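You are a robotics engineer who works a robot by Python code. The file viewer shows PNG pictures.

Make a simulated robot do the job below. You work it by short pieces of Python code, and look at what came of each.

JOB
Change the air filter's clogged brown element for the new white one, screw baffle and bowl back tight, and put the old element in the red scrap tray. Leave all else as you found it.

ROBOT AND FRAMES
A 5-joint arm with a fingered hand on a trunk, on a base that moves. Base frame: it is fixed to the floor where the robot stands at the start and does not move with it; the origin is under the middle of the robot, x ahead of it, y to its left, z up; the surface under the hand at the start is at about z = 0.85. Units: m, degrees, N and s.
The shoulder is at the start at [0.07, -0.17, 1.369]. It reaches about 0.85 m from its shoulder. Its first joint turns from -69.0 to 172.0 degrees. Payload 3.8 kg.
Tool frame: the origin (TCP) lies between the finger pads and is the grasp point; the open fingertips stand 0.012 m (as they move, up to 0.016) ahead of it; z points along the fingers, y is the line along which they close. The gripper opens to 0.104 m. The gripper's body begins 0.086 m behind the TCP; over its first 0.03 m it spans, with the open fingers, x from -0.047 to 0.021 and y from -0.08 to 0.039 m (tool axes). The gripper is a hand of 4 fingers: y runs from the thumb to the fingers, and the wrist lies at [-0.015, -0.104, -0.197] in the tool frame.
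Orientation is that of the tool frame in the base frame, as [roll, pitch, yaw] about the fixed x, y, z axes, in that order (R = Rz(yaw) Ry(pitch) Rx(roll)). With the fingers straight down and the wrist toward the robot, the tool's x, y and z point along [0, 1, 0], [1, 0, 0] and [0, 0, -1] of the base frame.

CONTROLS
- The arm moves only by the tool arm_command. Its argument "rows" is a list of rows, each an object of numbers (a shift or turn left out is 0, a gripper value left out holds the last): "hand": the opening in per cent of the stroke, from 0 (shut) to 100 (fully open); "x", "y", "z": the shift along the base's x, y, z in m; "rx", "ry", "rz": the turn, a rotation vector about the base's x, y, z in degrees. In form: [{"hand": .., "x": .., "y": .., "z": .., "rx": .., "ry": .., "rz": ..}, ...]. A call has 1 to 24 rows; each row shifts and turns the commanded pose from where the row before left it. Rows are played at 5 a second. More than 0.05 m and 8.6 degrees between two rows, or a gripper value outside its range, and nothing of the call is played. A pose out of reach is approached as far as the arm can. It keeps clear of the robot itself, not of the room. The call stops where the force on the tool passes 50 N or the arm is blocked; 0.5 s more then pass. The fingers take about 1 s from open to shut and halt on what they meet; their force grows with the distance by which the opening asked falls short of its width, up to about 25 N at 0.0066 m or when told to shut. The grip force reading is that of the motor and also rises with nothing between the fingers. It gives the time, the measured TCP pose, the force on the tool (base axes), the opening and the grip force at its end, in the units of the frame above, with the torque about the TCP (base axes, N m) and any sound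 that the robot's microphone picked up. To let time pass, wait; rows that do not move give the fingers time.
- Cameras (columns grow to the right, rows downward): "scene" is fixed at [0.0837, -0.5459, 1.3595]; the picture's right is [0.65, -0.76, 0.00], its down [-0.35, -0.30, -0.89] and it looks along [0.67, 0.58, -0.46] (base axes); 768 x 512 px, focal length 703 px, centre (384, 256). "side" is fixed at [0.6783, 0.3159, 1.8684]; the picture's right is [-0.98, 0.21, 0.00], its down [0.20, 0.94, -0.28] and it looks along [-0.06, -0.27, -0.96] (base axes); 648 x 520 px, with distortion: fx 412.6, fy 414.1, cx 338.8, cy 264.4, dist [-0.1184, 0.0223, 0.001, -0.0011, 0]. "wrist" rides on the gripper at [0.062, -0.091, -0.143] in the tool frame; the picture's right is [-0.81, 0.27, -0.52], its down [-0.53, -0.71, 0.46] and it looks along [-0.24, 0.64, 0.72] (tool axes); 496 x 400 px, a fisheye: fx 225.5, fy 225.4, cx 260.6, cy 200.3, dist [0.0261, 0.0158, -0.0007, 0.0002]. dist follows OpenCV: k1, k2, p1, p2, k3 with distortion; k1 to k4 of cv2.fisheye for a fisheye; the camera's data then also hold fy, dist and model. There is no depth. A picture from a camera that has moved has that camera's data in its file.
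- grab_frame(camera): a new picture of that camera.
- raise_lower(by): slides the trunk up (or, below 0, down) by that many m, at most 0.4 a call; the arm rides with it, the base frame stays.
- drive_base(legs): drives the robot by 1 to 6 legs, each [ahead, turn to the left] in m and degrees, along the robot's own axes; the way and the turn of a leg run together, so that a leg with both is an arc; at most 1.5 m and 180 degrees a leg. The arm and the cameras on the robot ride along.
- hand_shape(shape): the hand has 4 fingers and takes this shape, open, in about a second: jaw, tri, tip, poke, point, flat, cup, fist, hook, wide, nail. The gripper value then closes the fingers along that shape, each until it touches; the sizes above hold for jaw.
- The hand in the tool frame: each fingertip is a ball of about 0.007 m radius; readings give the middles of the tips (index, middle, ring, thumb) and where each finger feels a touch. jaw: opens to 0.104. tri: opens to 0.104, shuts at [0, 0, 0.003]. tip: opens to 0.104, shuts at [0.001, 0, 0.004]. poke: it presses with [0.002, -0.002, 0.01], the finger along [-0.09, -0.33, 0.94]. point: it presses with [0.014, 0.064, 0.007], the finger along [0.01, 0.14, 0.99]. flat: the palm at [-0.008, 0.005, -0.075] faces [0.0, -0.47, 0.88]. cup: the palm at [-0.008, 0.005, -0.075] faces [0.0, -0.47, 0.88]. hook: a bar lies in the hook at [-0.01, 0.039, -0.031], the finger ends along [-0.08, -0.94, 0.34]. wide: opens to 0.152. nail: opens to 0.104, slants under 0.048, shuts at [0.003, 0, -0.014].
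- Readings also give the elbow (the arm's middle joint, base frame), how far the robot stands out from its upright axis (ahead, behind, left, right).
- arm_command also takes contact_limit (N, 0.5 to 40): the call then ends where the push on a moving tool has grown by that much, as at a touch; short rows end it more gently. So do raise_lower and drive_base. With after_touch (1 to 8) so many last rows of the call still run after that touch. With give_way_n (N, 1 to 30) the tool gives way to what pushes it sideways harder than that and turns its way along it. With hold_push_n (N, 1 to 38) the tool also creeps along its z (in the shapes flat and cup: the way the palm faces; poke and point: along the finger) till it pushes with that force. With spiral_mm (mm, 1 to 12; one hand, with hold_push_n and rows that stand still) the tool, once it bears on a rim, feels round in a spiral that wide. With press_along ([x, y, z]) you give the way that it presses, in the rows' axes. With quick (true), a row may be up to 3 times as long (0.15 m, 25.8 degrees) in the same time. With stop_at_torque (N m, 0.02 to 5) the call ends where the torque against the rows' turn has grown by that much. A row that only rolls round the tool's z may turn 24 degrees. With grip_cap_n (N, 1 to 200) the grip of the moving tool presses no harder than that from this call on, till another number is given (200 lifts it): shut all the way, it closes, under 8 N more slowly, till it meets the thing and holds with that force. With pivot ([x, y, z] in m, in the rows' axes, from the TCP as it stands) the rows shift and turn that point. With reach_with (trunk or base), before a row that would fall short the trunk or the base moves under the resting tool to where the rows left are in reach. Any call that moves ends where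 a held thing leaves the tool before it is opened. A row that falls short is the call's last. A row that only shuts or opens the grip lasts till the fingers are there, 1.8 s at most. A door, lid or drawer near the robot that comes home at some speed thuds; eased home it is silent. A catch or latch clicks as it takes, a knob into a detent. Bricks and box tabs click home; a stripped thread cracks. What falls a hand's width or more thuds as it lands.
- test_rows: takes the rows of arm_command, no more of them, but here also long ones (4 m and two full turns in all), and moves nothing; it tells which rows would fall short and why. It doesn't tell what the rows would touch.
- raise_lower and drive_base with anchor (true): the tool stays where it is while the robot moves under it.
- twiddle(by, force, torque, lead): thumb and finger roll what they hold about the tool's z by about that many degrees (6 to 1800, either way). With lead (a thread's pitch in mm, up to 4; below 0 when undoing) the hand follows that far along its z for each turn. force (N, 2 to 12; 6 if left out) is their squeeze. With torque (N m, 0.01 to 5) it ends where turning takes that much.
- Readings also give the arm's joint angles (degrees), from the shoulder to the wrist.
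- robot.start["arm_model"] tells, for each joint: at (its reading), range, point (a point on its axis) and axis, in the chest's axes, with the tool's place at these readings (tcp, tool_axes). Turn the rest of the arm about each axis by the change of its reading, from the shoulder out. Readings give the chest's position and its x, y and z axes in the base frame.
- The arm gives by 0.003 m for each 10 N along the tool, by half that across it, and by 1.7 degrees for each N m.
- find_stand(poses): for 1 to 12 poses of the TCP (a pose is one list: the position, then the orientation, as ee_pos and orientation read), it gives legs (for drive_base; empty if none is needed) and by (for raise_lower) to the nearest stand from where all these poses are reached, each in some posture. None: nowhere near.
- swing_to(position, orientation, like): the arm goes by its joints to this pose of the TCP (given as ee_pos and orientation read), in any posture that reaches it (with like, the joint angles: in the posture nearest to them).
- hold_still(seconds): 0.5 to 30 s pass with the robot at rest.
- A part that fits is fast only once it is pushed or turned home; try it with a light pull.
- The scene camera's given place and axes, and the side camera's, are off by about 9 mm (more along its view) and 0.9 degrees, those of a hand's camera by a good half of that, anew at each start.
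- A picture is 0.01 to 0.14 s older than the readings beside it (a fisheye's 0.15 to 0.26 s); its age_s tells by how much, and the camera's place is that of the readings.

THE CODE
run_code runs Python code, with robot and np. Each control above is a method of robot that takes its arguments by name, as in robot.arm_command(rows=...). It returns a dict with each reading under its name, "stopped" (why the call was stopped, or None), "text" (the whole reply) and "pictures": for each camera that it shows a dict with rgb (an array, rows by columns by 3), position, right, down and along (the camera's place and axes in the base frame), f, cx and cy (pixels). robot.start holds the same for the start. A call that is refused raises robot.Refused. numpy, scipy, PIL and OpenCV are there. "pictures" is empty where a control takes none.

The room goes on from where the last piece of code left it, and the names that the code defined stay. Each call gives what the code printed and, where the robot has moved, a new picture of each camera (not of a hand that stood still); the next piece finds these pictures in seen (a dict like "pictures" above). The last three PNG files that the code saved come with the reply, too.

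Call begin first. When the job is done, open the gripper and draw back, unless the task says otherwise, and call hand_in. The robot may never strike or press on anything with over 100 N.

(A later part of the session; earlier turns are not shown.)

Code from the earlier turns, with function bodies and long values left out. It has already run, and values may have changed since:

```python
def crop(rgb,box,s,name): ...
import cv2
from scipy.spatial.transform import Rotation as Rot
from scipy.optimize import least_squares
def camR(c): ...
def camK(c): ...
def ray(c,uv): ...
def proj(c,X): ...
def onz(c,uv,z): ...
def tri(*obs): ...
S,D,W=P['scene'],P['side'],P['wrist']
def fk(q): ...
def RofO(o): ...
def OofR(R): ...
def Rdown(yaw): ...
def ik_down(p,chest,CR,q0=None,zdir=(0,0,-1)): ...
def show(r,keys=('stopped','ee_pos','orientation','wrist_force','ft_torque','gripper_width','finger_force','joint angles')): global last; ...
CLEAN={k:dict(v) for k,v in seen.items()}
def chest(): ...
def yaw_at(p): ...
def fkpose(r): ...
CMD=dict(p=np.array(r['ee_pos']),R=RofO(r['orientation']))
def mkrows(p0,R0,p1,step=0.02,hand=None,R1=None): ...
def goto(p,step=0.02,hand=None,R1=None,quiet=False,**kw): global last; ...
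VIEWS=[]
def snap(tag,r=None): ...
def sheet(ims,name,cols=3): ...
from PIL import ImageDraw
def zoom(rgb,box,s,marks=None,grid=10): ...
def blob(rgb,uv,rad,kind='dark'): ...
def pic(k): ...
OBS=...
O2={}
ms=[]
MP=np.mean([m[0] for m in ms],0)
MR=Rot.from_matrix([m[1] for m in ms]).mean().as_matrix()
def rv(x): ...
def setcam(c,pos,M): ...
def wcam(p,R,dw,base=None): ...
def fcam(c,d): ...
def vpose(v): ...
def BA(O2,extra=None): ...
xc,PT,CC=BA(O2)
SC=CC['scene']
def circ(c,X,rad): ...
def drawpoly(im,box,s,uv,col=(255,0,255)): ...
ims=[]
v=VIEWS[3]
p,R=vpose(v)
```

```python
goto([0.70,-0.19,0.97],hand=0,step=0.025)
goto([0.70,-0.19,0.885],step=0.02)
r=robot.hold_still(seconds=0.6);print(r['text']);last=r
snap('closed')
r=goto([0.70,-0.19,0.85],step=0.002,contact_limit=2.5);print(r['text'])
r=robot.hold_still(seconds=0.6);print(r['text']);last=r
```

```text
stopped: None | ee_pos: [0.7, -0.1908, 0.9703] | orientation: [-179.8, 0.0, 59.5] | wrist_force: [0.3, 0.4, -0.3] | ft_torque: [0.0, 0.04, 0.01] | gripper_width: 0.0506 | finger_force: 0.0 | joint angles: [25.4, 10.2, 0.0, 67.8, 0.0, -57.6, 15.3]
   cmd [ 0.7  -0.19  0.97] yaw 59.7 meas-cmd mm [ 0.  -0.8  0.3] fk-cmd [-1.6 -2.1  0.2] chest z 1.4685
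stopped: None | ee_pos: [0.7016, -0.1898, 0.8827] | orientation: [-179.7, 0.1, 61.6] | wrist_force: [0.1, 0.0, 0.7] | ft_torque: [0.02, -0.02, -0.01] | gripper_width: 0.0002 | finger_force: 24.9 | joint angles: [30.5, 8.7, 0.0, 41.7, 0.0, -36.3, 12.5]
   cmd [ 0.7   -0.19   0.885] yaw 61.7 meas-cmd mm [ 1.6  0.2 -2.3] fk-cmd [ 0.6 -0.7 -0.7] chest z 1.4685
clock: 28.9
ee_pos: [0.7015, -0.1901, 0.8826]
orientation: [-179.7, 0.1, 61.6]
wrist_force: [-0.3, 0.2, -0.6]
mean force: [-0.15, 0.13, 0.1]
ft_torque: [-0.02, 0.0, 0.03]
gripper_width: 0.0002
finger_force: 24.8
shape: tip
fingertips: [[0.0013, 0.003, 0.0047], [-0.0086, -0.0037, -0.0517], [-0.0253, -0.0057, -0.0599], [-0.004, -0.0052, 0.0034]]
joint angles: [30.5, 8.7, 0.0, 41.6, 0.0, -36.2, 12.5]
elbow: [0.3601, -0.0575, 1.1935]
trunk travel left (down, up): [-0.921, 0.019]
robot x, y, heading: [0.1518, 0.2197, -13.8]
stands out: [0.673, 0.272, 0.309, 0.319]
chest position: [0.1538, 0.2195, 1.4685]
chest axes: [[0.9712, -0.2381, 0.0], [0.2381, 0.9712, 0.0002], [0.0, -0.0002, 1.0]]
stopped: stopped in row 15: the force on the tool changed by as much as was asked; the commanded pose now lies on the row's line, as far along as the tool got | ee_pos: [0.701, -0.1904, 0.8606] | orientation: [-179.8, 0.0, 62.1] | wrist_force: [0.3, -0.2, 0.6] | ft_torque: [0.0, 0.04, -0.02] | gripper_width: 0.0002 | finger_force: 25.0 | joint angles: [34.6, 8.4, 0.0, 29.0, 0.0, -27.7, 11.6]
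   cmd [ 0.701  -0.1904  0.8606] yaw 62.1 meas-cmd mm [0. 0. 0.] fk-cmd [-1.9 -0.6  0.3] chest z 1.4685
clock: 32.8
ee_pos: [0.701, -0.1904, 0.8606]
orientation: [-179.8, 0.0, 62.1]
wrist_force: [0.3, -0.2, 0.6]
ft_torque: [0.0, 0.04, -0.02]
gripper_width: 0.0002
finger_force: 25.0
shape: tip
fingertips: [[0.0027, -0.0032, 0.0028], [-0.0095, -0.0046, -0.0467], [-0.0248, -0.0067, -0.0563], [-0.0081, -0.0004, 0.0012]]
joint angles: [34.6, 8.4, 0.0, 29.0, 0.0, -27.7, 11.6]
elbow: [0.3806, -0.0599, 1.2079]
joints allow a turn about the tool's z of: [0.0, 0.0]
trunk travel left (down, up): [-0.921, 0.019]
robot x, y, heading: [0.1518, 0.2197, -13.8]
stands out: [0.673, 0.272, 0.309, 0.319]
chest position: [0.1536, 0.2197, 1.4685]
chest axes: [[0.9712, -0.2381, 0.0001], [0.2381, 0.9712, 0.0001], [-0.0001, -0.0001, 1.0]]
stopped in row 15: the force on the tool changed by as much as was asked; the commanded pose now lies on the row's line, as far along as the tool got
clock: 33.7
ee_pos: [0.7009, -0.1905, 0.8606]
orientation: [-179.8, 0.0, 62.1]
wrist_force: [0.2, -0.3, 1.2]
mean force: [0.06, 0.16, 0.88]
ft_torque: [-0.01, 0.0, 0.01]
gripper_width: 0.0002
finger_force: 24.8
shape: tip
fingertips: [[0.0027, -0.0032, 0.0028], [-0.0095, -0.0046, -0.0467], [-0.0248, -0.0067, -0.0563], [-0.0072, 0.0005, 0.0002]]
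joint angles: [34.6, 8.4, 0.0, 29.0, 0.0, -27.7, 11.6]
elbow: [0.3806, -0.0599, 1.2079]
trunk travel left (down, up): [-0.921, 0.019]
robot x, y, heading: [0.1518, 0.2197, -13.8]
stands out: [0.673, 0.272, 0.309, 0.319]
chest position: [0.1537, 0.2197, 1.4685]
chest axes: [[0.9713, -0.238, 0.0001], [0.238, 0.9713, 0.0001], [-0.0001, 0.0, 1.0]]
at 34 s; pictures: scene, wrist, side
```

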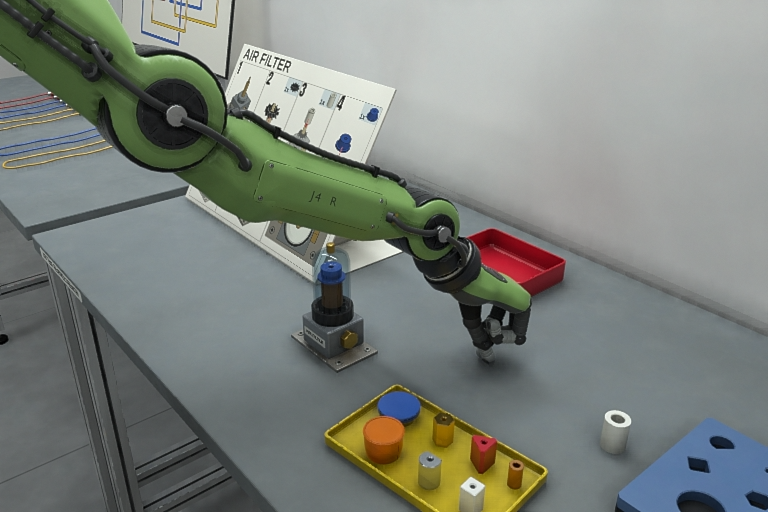

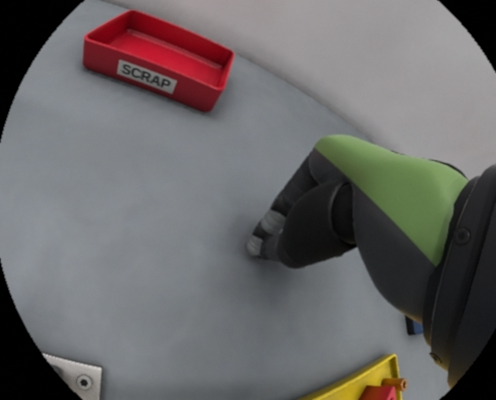

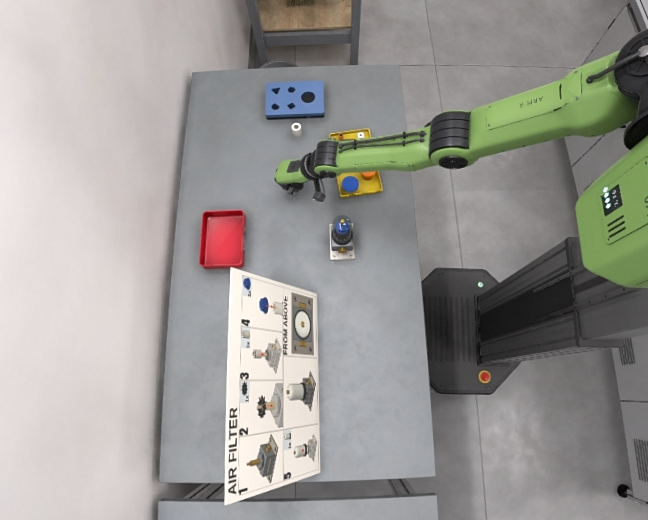

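```python
goto([0.70,-0.19,0.90],step=0.01)
goto([0.70,-0.19,0.96],hand=70,step=0.02,grip_cap_n=8)
def ring(c,xy,z,rad):
    t=np.linspace(0,2*np.pi,60);return proj(c,np.c_[xy[0]+rad*np.cos(t),xy[1]+rad*np.sin(t),np.full(60,z)])
def over(c,rgb,X,half,s,rings=(),pts=(),grid=0):
    u=proj(c,X);b=(int(u[0])-half[0],int(u[1])-half[1],int(u[0])+half[0],int(u[1])+half[1])
    im=zoom(rgb,b,s,[proj(c,p) for p in pts],grid=grid)
    for xy,z,rad in rings: drawpoly(im,b,s,ring(c,xy,z,rad))
    return im
e=PT['el'];F=np.mean([PT[k] for k in('sA','sB','sC','sD','drain','hole')],0)[:2];print(F)
rg=[(e,e[2],.0125),(e,e[2],.0065),(e,.8558,.0125)]
sheet([over(SC,CLEAN['scene']['rgb'],e-[0,0,.018],(30,30),12,rg),over(CC[6],VIEWS[6]['pics']['wrist']['rgb'],e-[0,0,.018],(30,30),12,rg)],'a.png',2)
rg=[(F,.9995,.0045),(F,.9699,.012),(F,.9579,.016),(F,.921,.012),(F,.921,.024),(F,.903,.024),(F,.975,.0215)]
over(SC,CLEAN['scene']['rgb'],np.r_[F,.935],(50,70),8,rg).save('b.png')
```

```text
stopped: None | ee_pos: [0.698, -0.1888, 0.8984] | orientation: [179.9, 0.2, 61.6] | wrist_force: [0.7, 0.2, 0.7] | ft_torque: [0.0, 0.01, -0.01] | gripper_width: 0.0002 | finger_force: 25.2 | joint angles: [27.9, 9.0, 0.0, 49.2, 0.0, -40.9, 13.0]
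   cmd [ 0.7  -0.19  0.9 ] yaw 61.3 meas-cmd mm [-2.   1.2 -1.6] fk-cmd [-2.  -0.2 -1.6] chest z 1.4676
stopped: None | ee_pos: [0.7005, -0.1901, 0.9612] | orientation: [179.8, 0.1, 60.0] | wrist_force: [0.1, -0.9, 0.0] | ft_torque: [0.02, 0.0, 0.01] | gripper_width: 0.072 | finger_force: 0.0 | joint angles: [25.3, 10.0, 0.0, 65.9, 0.0, -55.5, 14.8]
   cmd [ 0.7  -0.19  0.96] yaw 59.9 meas-cmd mm [ 0.5 -0.1  1.2] fk-cmd [-2.3 -1.2 -1. ] chest z 1.4676
[ 0.5975 -0.0267]
at 38 s; pictures: scene, wrist, side, a.png, b.png
```

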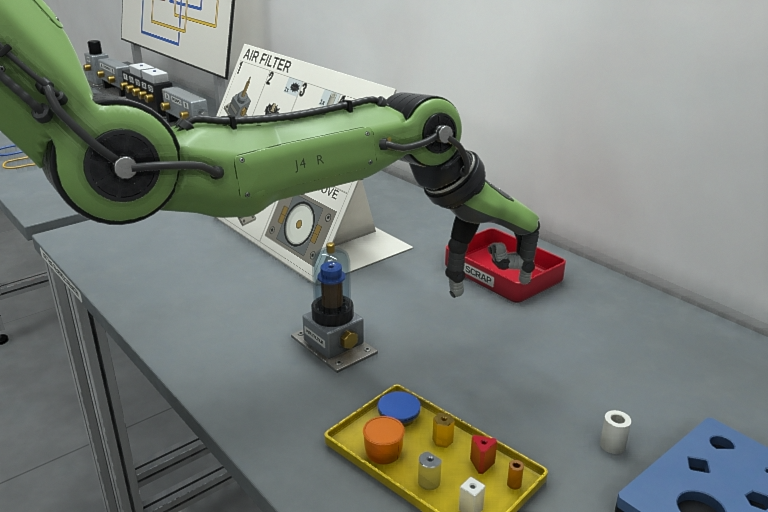

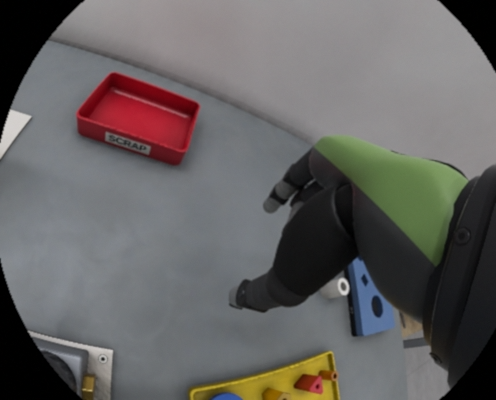

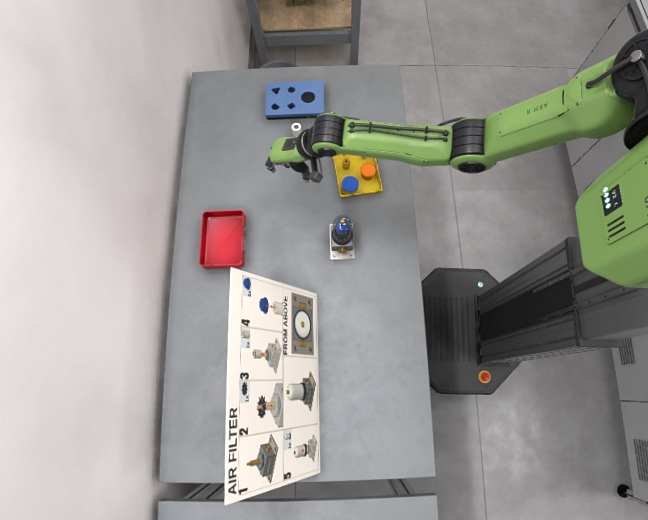

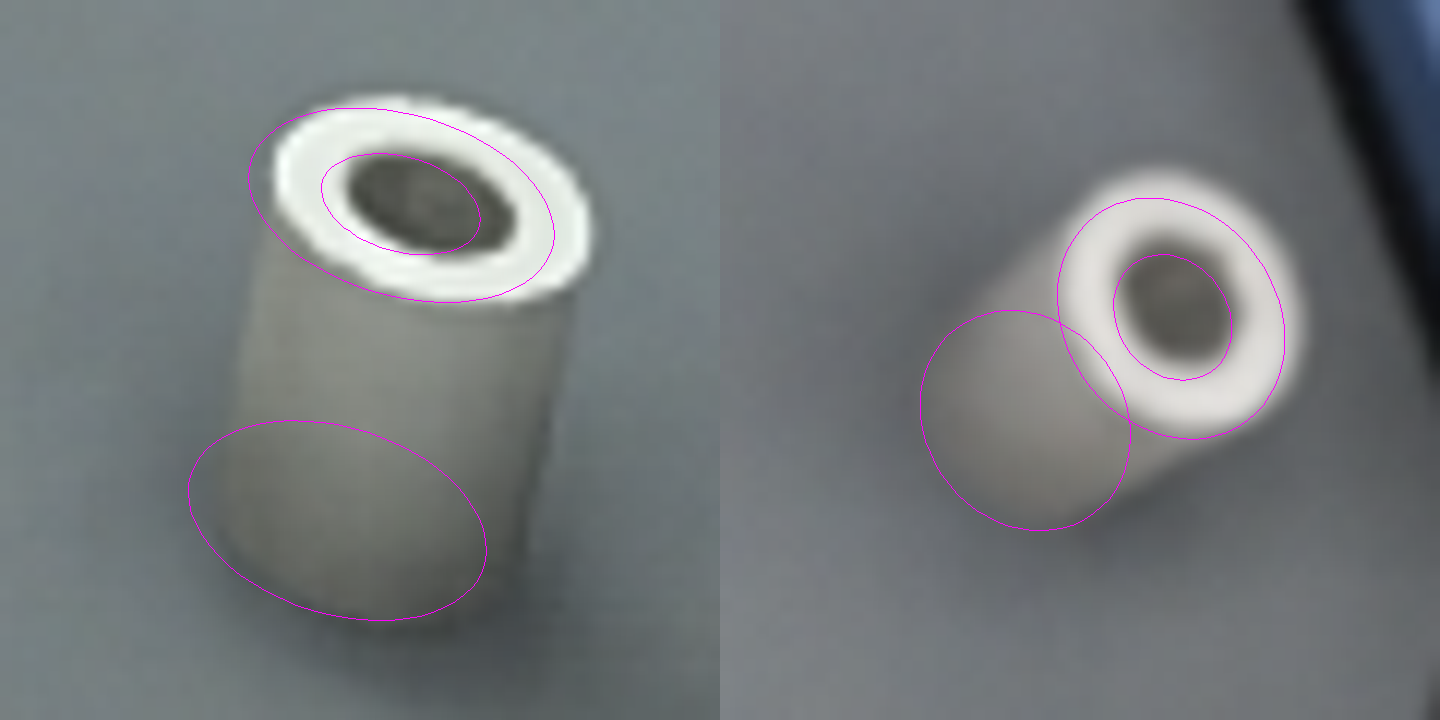

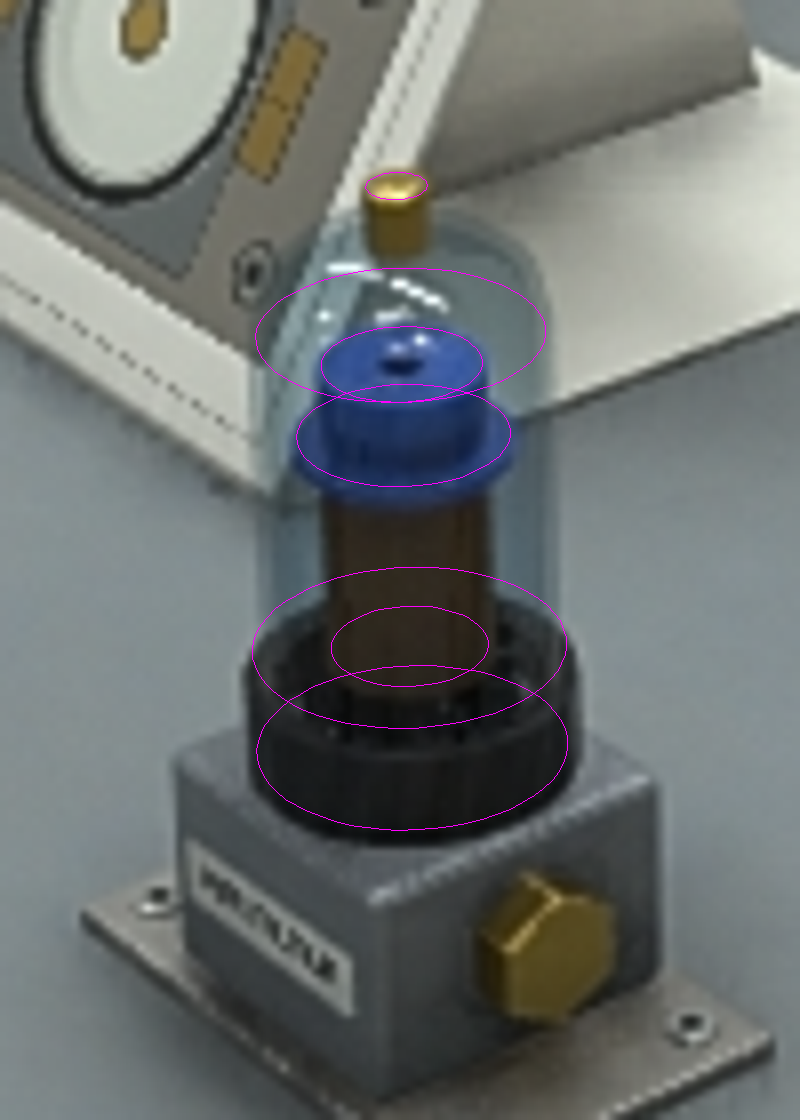

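```python
def ringcen(rgb,uv,rad):
    a=np.asarray(rgb).astype(float).mean(2);u,v=int(uv[0]),int(uv[1]);sub=a[v-rad:v+rad+1,u-rad:u+rad+1]
    big=cv2.resize(sub,None,fx=8,fy=8,interpolation=cv2.INTER_CUBIC)
    m=(big>(big.max()*.62+np.median(big)*.38)).astype(np.uint8)
    cs,_=cv2.findContours(m,cv2.RETR_EXTERNAL,cv2.CHAIN_APPROX_NONE);c=max(cs,key=len)
    el=cv2.fitEllipse(cv2.convexHull(c));return np.array([(el[0][0]+.5)/8-.5+u-rad,(el[0][1]+.5)/8-.5+v-rad])
for k,rad in (('scene',18),(6,15),(5,13),(2,9),('side',8)):
    n=ringcen(pic(k)['rgb'],O2['el'][k],rad);print(k,O2['el'][k],n);O2['el'][k]=n
xc,PT,CC=BA(O2,extra=lambda C,X:[(X['el'][2]-0.8865)/0.0005])
SC=CC['scene'];DC=CC['side'];DW=xc[:6]
e=PT['el'];F=np.mean([PT[k] for k in('sA','sB','sC','sD','drain','hole')],0)[:2];print(F)
rg=[(e,e[2],.0125),(e,e[2],.0065),(e,.8505,.0125)]
sheet([over(SC,CLEAN['scene']['rgb'],e-[0,0,.018],(30,30),12,rg),over(CC[6],VIEWS[6]['pics']['wrist']['rgb'],e-[0,0,.018],(30,30),12,rg)],'a.png',2)
ims=[]
for i,v in enumerate(VIEWS):
    p,R=vpose(v)
    for k in (0,3):
        X=p+R@np.array(v['r']['fingertips'][k]);u=proj(SC,X);b=(int(u[0])-20,int(u[1])-25,int(u[0])+20,int(u[1])+15)
        im=zoom(v['pics']['scene']['rgb'],b,7,[u],grid=0);drawpoly(im,b,7,circ(SC,X,.007));ims.append(im)
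sheet(ims,'b.png',4)
```

```text
scene [614.5129 418.7889] [617.5942 418.3275]
6 [240.1004 238.9749] [240.6498 237.8118]
5 [254.8656 191.9194] [254.7847 191.5886]
2 [337.8266 290.3475] [337.8501 290.352 ]
side [295.8224 126.2701] [295.8249 126.3578]
wrist [-4.28  3.5   4.98 -0.46 -0.1   0.61] [2.09 1.97 1.54 0.22 0.19 0.26]
scene [-7.59 -9.43  0.32 -0.17 -0.31  0.09] [3.67 2.9  3.53 0.25 0.27 0.23]
side [ 1.55  6.35  1.29  0.05 -0.03  0.51]
sA [0.6269 0.0099 0.8595] [2.2 2.1 2.3] [0.1, 0.2, 0.1, 0.1, 0.5]
sB [0.5835 0.0171 0.8594] [2.1 2.  1.7] [0.2, 0.1, 0.2, 0.1, 0.1, 0.1, 0.5]
sC [ 0.613  -0.0709  0.8594] [2.  2.  1.4] [0.1, 0.1, 0.2, 0.1, 0.2]
sD [ 0.5697 -0.0636  0.8595] [1.9 1.8 1.4] [0.0, 0.1, 0.2, 0.0, 0.1, 0.2, 0.3]
drain [ 0.5983 -0.0274  0.9953] [2.  2.  1.5] [0.0, 0.3, 0.2, 0.0, 0.1, 0.0, 0.3]
hole [ 0.5979 -0.0272  0.9655] [2.  2.  1.5] [0.1, 0.3, 0.2, 0.2]
el [ 0.6583 -0.3729  0.8866] [2.2 2.2 0.5] [0.1, 0.3, 0.1, 0.0, 0.2]
hex [0.7332 0.1749 0.9139] [2.8 2.8 2.4] [0.2, 0.0, 0.1, 0.1, 0.1]
white [ 0.4865 -0.3118  0.8844] [1.7 1.6 1. ] [0.2, 0.2, 0.1, 0.2, 0.2, 0.0, 0.2, 0.1, 0.2]
yel [ 0.5434 -0.2379  0.8846] [1.7 1.7 1. ] [0.2, 0.2, 0.1, 0.1, 0.1, 0.5, 0.2, 0.1]
red [ 0.5414 -0.2878  0.8847] [1.8 1.7 0.9] [0.2, 0.1, 0.2, 0.1, 0.3, 0.1, 0.2]
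[ 0.5982 -0.027 ]
at 38 s; pictures: a.png, b.png
```

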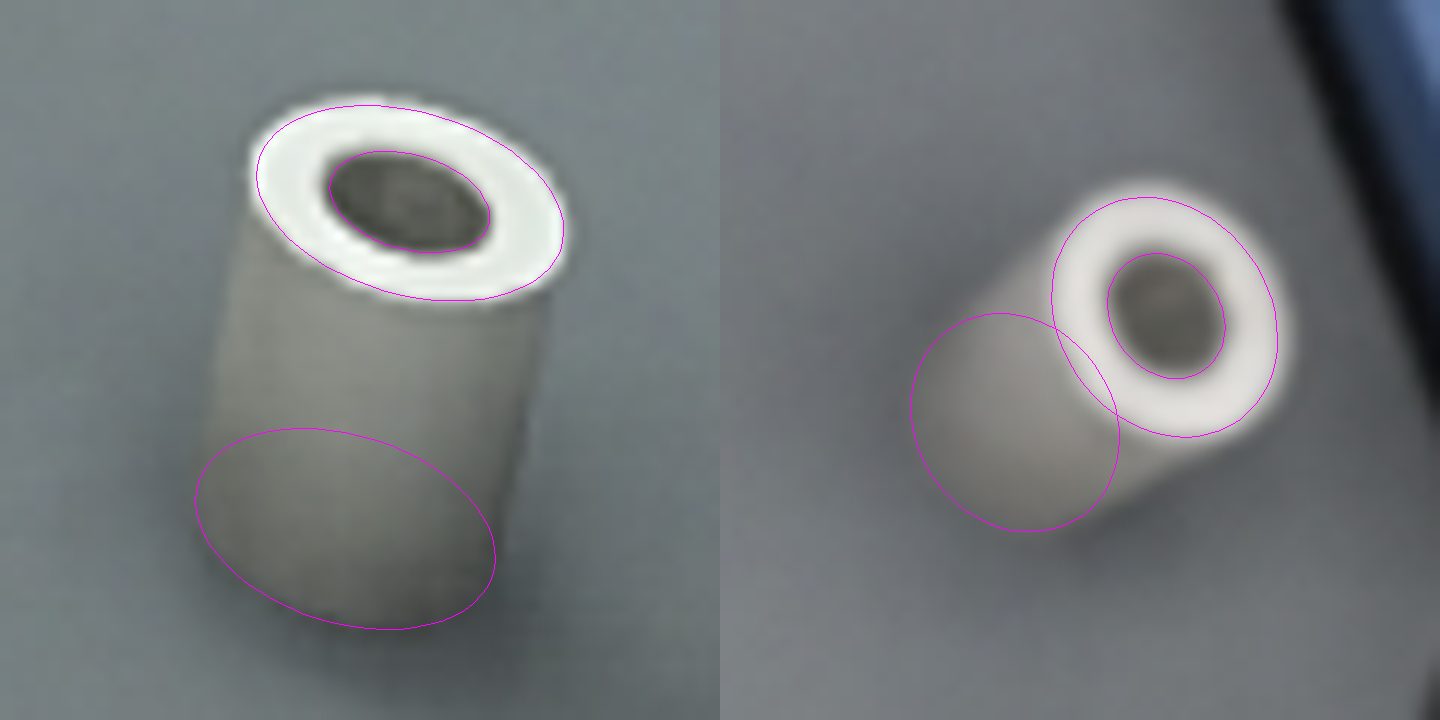

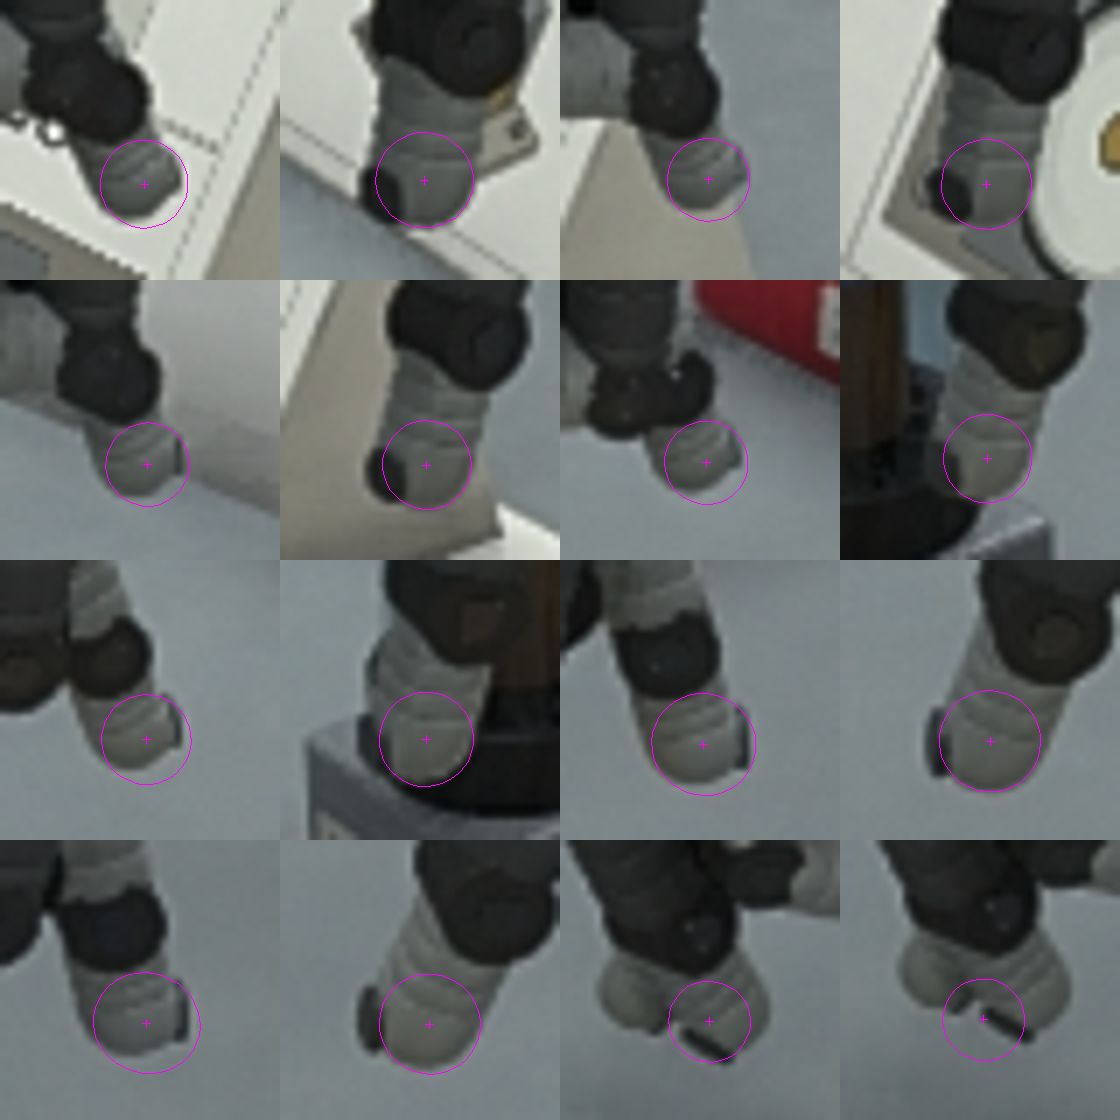

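```python
goto([0.66,-0.12,1.12],step=0.025,hand=66)
r=robot.raise_lower(by=-0.085);last=r;CMD['p']=CMD['p']+[0,0,-0.085];show(r)
goto([F[0],F[1],1.035],step=0.02)
goto([F[0],F[1],0.99],step=0.01,contact_limit=4)
r=robot.hold_still(seconds=0.5);last=r;print(r['text'])
def look(X=None,half=(55,70),s=6,rings=(),name='a.png',tips=True,wh=None):
    v=snap('look');VIEWS.pop();p,R=vpose(v);X=p if X is None else np.array(X)
    wc=wcam(p,R,DW)
    pts=[p+R@np.array(v['r']['fingertips'][k]) for k in(0,3)] if tips else []
    a=over(SC,v['pics']['scene']['rgb'],X,half,s,rings,pts);b=over(wc,v['pics']['wrist']['rgb'],X,wh or half,s,rings,pts)
    sheet([a,b],name,2);v['wc']=wc;return v
v=look(np.r_[F,0.975])
```

```text
stopped: None | ee_pos: [0.6599, -0.1191, 1.1226] | orientation: [179.5, 0.0, 65.4] | wrist_force: [0.5, -0.5, 0.4] | ft_torque: [-0.01, 0.01, 0.05] | gripper_width: 0.0681 | finger_force: 0.0 | joint angles: [21.8, 6.8, 0.0, 106.1, 0.0, -91.1, 10.4]
   cmd [ 0.66 -0.12  1.12] yaw 65.3 meas-cmd mm [-0.1  0.9  2.6] fk-cmd [-2.   0.1 -0.5] chest z 1.4676
stopped: None | ee_pos: [0.6605, -0.1191, 1.036] | orientation: [179.6, 0.0, 65.4] | wrist_force: [0.4, 0.6, -0.6] | ft_torque: [0.03, 0.01, 0.0] | gripper_width: 0.0681 | finger_force: 0.1 | joint angles: [22.0, 6.8, 0.0, 105.9, 0.0, -91.2, 10.4]
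stopped: None | ee_pos: [0.5998, -0.0272, 1.0355] | orientation: [179.5, 0.2, 81.3] | wrist_force: [0.0, 0.3, 0.0] | ft_torque: [-0.01, 0.02, -0.03] | gripper_width: 0.0681 | finger_force: 0.1 | joint angles: [10.8, -3.3, 0.0, 123.2, 0.0, -96.6, -5.7]
   cmd [ 0.5982 -0.027   1.035 ] yaw 81.2 meas-cmd mm [ 1.6 -0.2  0.5] fk-cmd [ 0.3 -0.8  0.1] chest z 1.3834
stopped: None | ee_pos: [0.5991, -0.0247, 0.9901] | orientation: [179.5, 0.2, 81.4] | wrist_force: [-0.8, -0.1, 0.0] | ft_torque: [0.01, -0.02, 0.01] | gripper_width: 0.0681 | finger_force: 0.0 | joint angles: [6.2, -3.4, 0.0, 118.6, 0.0, -87.4, -5.9]
   cmd [ 0.5982 -0.027   0.99  ] yaw 80.8 meas-cmd mm [0.9 2.3 0.1] fk-cmd [-0.6  0.9  0.6] chest z 1.3834
clock: 46.5
ee_pos: [0.599, -0.0247, 0.9901]
orientation: [179.5, 0.2, 81.4]
wrist_force: [-0.4, -0.5, -0.2]
mean force: [-0.29, -0.15, 0.0]
ft_torque: [-0.05, -0.03, -0.01]
gripper_width: 0.0681
finger_force: 0.0
shape: tip
fingertips: [[0.0003, 0.041, 0.0046], [-0.0091, -0.003, -0.047], [-0.0248, -0.0067, -0.0563], [-0.0003, -0.0423, 0.0034]]
joint angles: [6.1, -3.4, 0.0, 118.6, 0.0, -87.5, -5.9]
elbow: [0.2507, 0.0437, 1.0472]
trunk travel left (down, up): [-0.836, 0.104]
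robot x, y, heading: [0.1518, 0.2197, -13.8]
stands out: [0.545, 0.272, 0.309, 0.309]
chest position: [0.1551, 0.2196, 1.3834]
chest axes: [[0.9712, -0.2381, 0.0], [0.2381, 0.9712, 0.0001], [0.0, -0.0001, 1.0]]
at 47 s; pictures: scene, wrist, side, a.png
```

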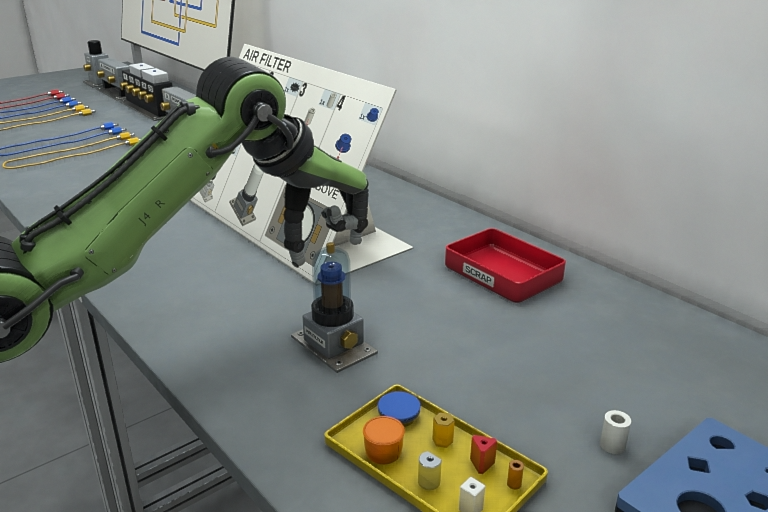

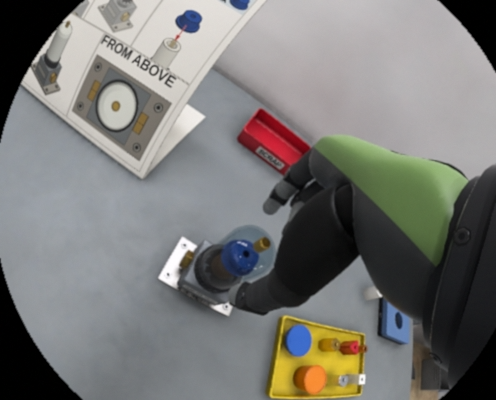

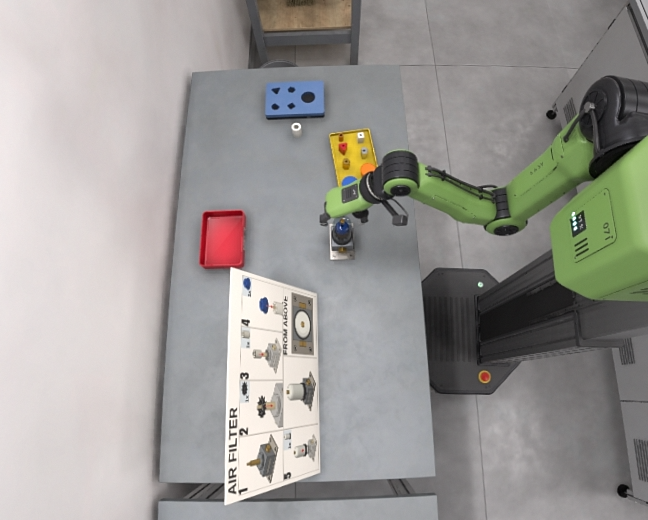

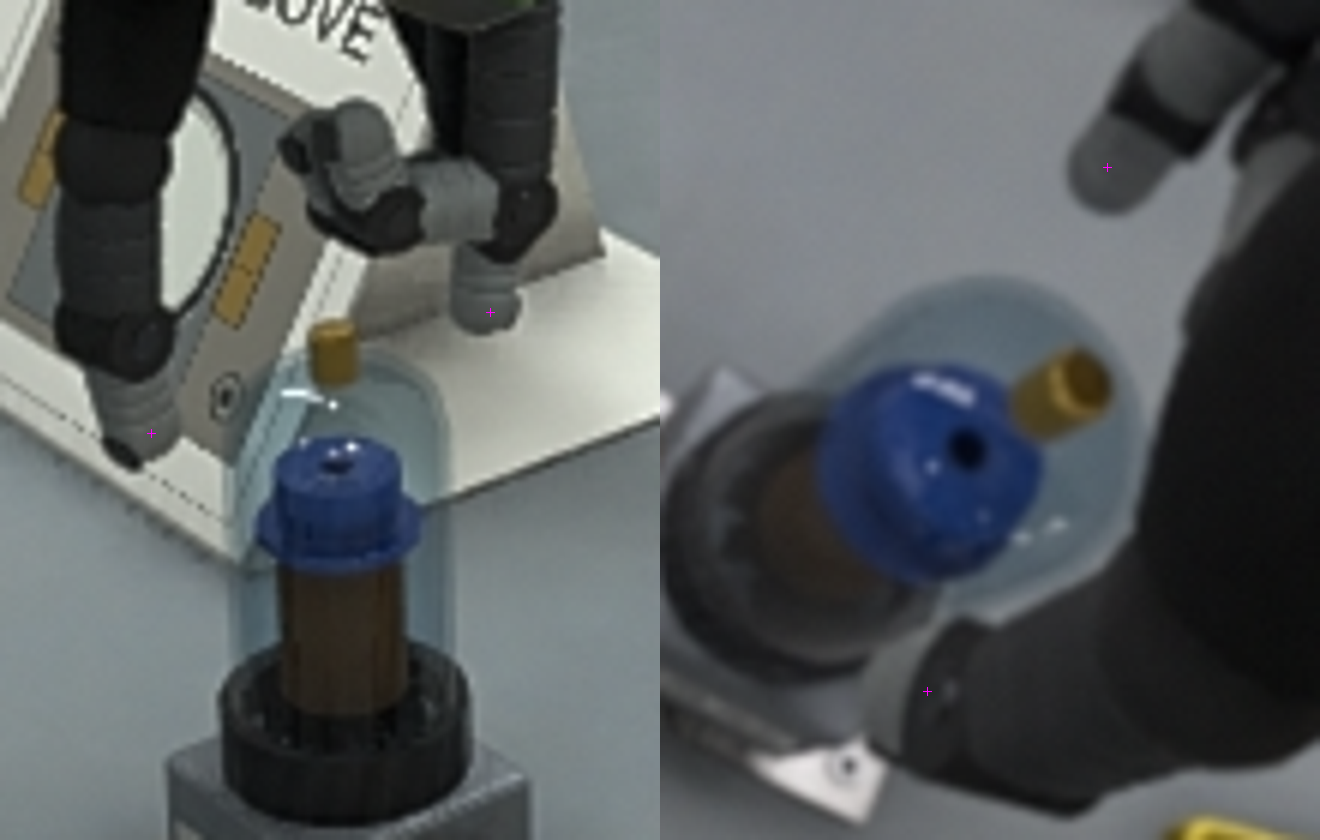

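```python
for i in range(7):
    v=VIEWS[i];d=xc[18+6*i:24+6*i];p,R=vpose(v);pb=p+d[:3]/1000;Rb=rv(d[3:])@R
    c=v['pics']['wrist'];Rc=(MR.T@camR(c)).T;pc=c['position']-Rc@MP
    pf,Rf=fkpose(v['r'])
    g=lambda a,A:str(((a-pb)*1000).round(1))+str(np.degrees(Rot.from_matrix(A@Rb.T).as_rotvec()).round(2))
    print(i,'meas',g(np.array(v['r']['ee_pos']),RofO(v['r']['orientation'])),'cam',g(pc,Rc),'fk',g(pf,Rf),'cmd',g(v['cmd']['p'],v['cmd']['R']))
```

```text
0 meas [-0.3  0.4  0.2][-0.    0.01 -0.03] cam [0.3 1.2 0. ][ 0.02 -0.05  0.05] fk [-1.7 -0.6 -0.2][-0.09  0.03 -0.1 ] cmd [ 0.2 -0.3  0. ][ 0.1  -0.01 -0.24]
1 meas [-1.2  0.9 -0.1][-0.05  0.11 -0.01] cam [-0.9  1.4  0.7][-0.06  0.13  0.  ] fk [-2.3 -0.4 -0.1][-0.05  0.24 -0.07] cmd [ 1.  -0.8  0.1][-0.17  0.03  0.09]
2 meas [-0.2  0.6 -0.3][0.06 0.07 0.01] cam [-0.2  0.4 -1.3][-0.04  0.    0.01] fk [-2.2 -0.4  0. ][ 0.03  0.06 -0.07] cmd [ 0.6 -0.4  0.3][ 0.08 -0.15 -0.08]
3 meas [-0.2 -0.6  0.2][-0.16  0.11  0.07] cam [-0.8 -0.5 -0.7][0.08 0.09 0.06] fk [-1.4 -1.5  0.2][ 0.03 -0.01 -0.06] cmd [-0.2 -0.6  0.2][ 0.13 -0.23 -0.08]
4 meas [0.8 0.2 0.2][-0.01 -0.09  0.01] cam [0.2 1.1 1.4][-0.07  0.16  0.01] fk [-1.3 -0.4 -0. ][ 0.08  0.03 -0.12] cmd [-0.4 -0.9 -1.3][ 0.04 -0.01 -0.06]
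5 meas [-0.8  0.8  0.7][0.01 0.07 0.04] cam [ 0.2 -0.2  0.2][ 0.04 -0.02  0.03] fk [-1.9 -0.3 -0.2][ 0.01  0.07 -0.07] cmd [ 0.6 -0.4  0.1][ 0.06 -0.15 -0.01]
6 meas [ 0.5 -0.  -0.5][ 0.   -0.   -0.01] cam [-1.3 -0.8  0.3][-0.12  0.   -0.09] fk [-2.1 -1.   1.2][-0.13 -0.05 -0.14] cmd [ 0.1 -0.1 -0.3][-0.02 -0.14  0.04]
at 47 s; pictures: none, as the robot has not moved
```

```python
CZ=[1.3834]
def est(r=None):
    r=r or last
    if abs(r['chest position'][2]-np.mean(CZ))>0.0025: CZ[:]=[r['chest position'][2]]
    elif r['chest position'][2]!=CZ[-1]: CZ.append(r['chest position'][2])
    pf,Rf=fkpose(r);pf=pf+[0.0017,0.0008,np.mean(CZ[-6:])-r['chest position'][2]]
    Rf=rv([0,-.03,.09])@Rf
    return .65*pf+.35*np.array(r['ee_pos']),Rot.from_matrix([Rf,RofO(r['orientation'])]).mean().as_matrix()
def vpose(v): return v['pose'] if 'pose' in v else (.6*np.array(v['r']['ee_pos'])+.4*v['cmd']['p'],Rot.from_matrix([RofO(v['r']['orientation']),v['cmd']['R']]).mean(weights=[.7,.3]).as_matrix())
def snap(tag,r=None):
    global last
    pics={}
    for k in ('wrist','scene','side'):
        g=robot.grab_frame(camera=k); pics[k]=g['pictures'][k]
    last=g
    v=dict(tag=tag,pics=pics,r=g,pose=est(g));VIEWS.append(v);return v
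def brief(r,tag=''):
    global last
    last=r;p,R=est(r)
    print(tag,'t',r['clock'],'p',p,'o',OofR(R).round(1),'F',r.get('mean force',r['wrist_force']),'T',r['ft_torque'],'w',r['gripper_width'],'ff',r['finger_force'],'tips',r['fingertips'][0],r['fingertips'][3],('STOP '+r['stopped']) if r['stopped'] else '')
    known=('clock','ee_pos','orientation','wrist_force','mean force','ft_torque','gripper_width','finger_force','shape','fingertips','joint angles','elbow','joints allow','trunk travel','robot x','stands out','chest','stopped in')
    for l in r['text'].split('\n'):
        if not l.startswith(known): print('     >>',l)
    return r
def sync(): p,R=est();CMD.update(p=p,R=R)
def go(p,step=0.02,hand=None,R1=None,tag='go',**kw):
    sync();r=goto(p,step,hand,R1,quiet=True,**kw);return brief(r,tag)
def settle(p,n=3,tol=0.0005,**kw):
    p=np.array(p,float)
    for i in range(n):
        q,R=est()
        if np.linalg.norm(q-p)<tol and np.degrees(np.arccos(min(1,-R[2,2])))<0.25: break
        go(p,step=0.01,tag=' settle',**kw)
def still(s=0.6): return brief(robot.hold_still(seconds=s),'still')
settle([F[0],F[1],0.99])
go([F[0],F[1],0.969],step=0.005,contact_limit=3)
settle([F[0],F[1],0.969])
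still()
v=look(np.r_[F,0.965],rings=[(F,.9953,.0045),(F,.9655,.012)])
```

```text
settle t 47.1 p [ 0.5982 -0.027   0.9909] o [-179.7   -0.2   80.3] F [-0.3, -0.1, 0.2] T [0.02, 0.0, 0.0] w 0.0681 ff 0.1 tips [0.0003, 0.041, 0.0046] [-0.0003, -0.0423, 0.0034] 
 settle t 47.5 p [ 0.5985 -0.0281  0.9895] o [179.9   0.2  80.7] F [0.3, 0.3, 0.0] T [0.0, -0.05, -0.02] w 0.0681 ff 0.0 tips [0.0003, 0.041, 0.0046] [-0.0003, -0.0423, 0.0034] 
 settle t 47.9 p [ 0.5991 -0.0273  0.9905] o [179.9   0.1  80.8] F [-0.1, 0.0, -0.6] T [-0.01, 0.02, -0.03] w 0.0681 ff 0.1 tips [0.0003, 0.041, 0.0046] [-0.0003, -0.0423, 0.0034] 
go t 49.4 p [ 0.597  -0.0255  0.9697] o [179.9   0.1  80.8] F [0.6, -1.2, 2.4] T [-0.01, 0.0, -0.01] w 0.0681 ff 0.1 tips [0.0003, 0.041, 0.0046] [-0.0003, -0.0423, 0.0034] 
     >> touch: [-, [-0.0076, 0.0037, -0.0235], -, -]
 settle t 49.9 p [ 0.598  -0.0267  0.9688] o [-179.9   -0.2   80.3] F [0.4, 0.4, 3.5] T [-0.03, 0.01, -0.02] w 0.0681 ff 0.1 tips [0.0003, 0.041, 0.0046] [-0.0003, -0.0423, 0.0034] 
     >> touch: [-, [-0.0054, 0.0014, -0.0245], -, -]
still t 50.5 p [ 0.598  -0.0268  0.9687] o [-179.9   -0.2   80.3] F [-0.04, 0.02, 3.05] T [0.0, -0.01, -0.01] w 0.0681 ff 0.0 tips [0.0003, 0.041, 0.0046] [-0.0003, -0.0423, 0.0034] 
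     >> touch: [-, [-0.0057, 0.0025, -0.0253], -, -]
Traceback (most recent call last):
  File "code19", line 40, in <module>
    v=look(np.r_[F,0.965],rings=[(F,.9953,.0045),(F,.9655,.012)])
  File "code17", line 8, in look
    v=snap('look');VIEWS.pop();p,R=vpose(v);X=p if X is None else np.array(X)
  File "code19", line 17, in snap
    v=dict(tag=tag,pics=pics,r=g,pose=est(g));VIEWS.append(v);return v
                                      ~~~^^^
  File "code19", line 5, in est
    if abs(r['chest position'][2]-np.mean(CZ))>0.0025: CZ[:]=[r['chest position'][2]]
           ~^^^^^^^^^^^^^^^^^^
KeyError: 'chest position'
at 50 s; pictures: scene, wrist, side
```

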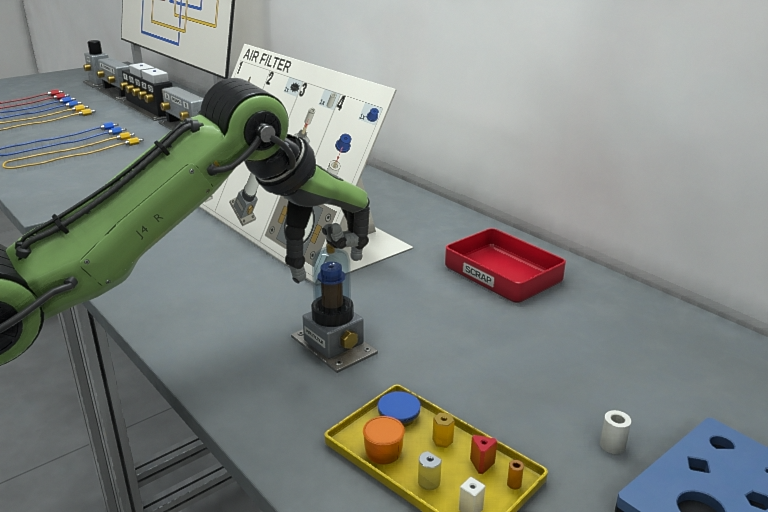

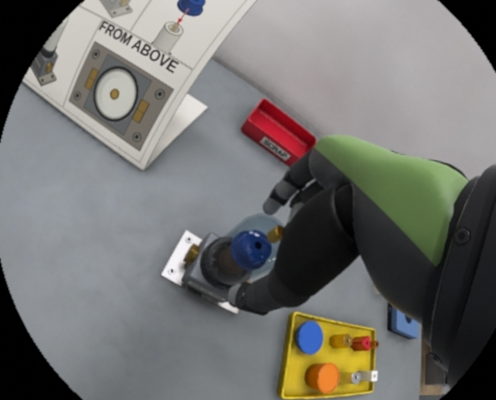

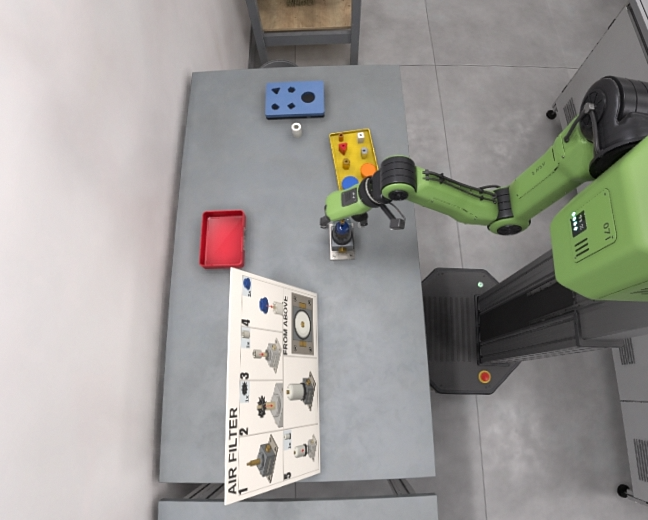

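```python
last=robot.hold_still(seconds=0.5)
def snap(tag,r=None):
    pics={k:robot.grab_frame(camera=k)['pictures'][k] for k in ('wrist','scene')}
    v=dict(tag=tag,pics=pics,r=last,pose=est(last));VIEWS.append(v);return v
go([F[0],F[1],0.9735],step=0.005)
still()
v=look(np.r_[F,0.965],rings=[(F,.9953,.0045),(F,.9655,.012),(F,.969,.0228)],half=(45,50),s=8)
over(SC,CLEAN['scene']['rgb'],np.r_[F,.975],(30,30),14,[(F,.969,.0228),(F,.975,.022),(F,.984,.005)]).save('b.png')
```

```text
go t 51.6 p [ 0.5984 -0.0271  0.9715] o [-179.5    0.2   80.8] F [0.1, 0.2, 0.5] T [0.02, -0.03, 0.0] w 0.0681 ff 0.1 tips [0.0003, 0.041, 0.0046] [-0.0003, -0.0423, 0.0034] 
still t 52.2 p [ 0.5984 -0.0271  0.9716] o [-179.6    0.2   80.8] F [0.21, 0.12, 0.02] T [0.02, 0.01, 0.01] w 0.0681 ff 0.1 tips [0.0003, 0.041, 0.0046] [-0.0003, -0.0423, 0.0034]
at 52 s; pictures: scene, wrist, side, a.png, b.png
```

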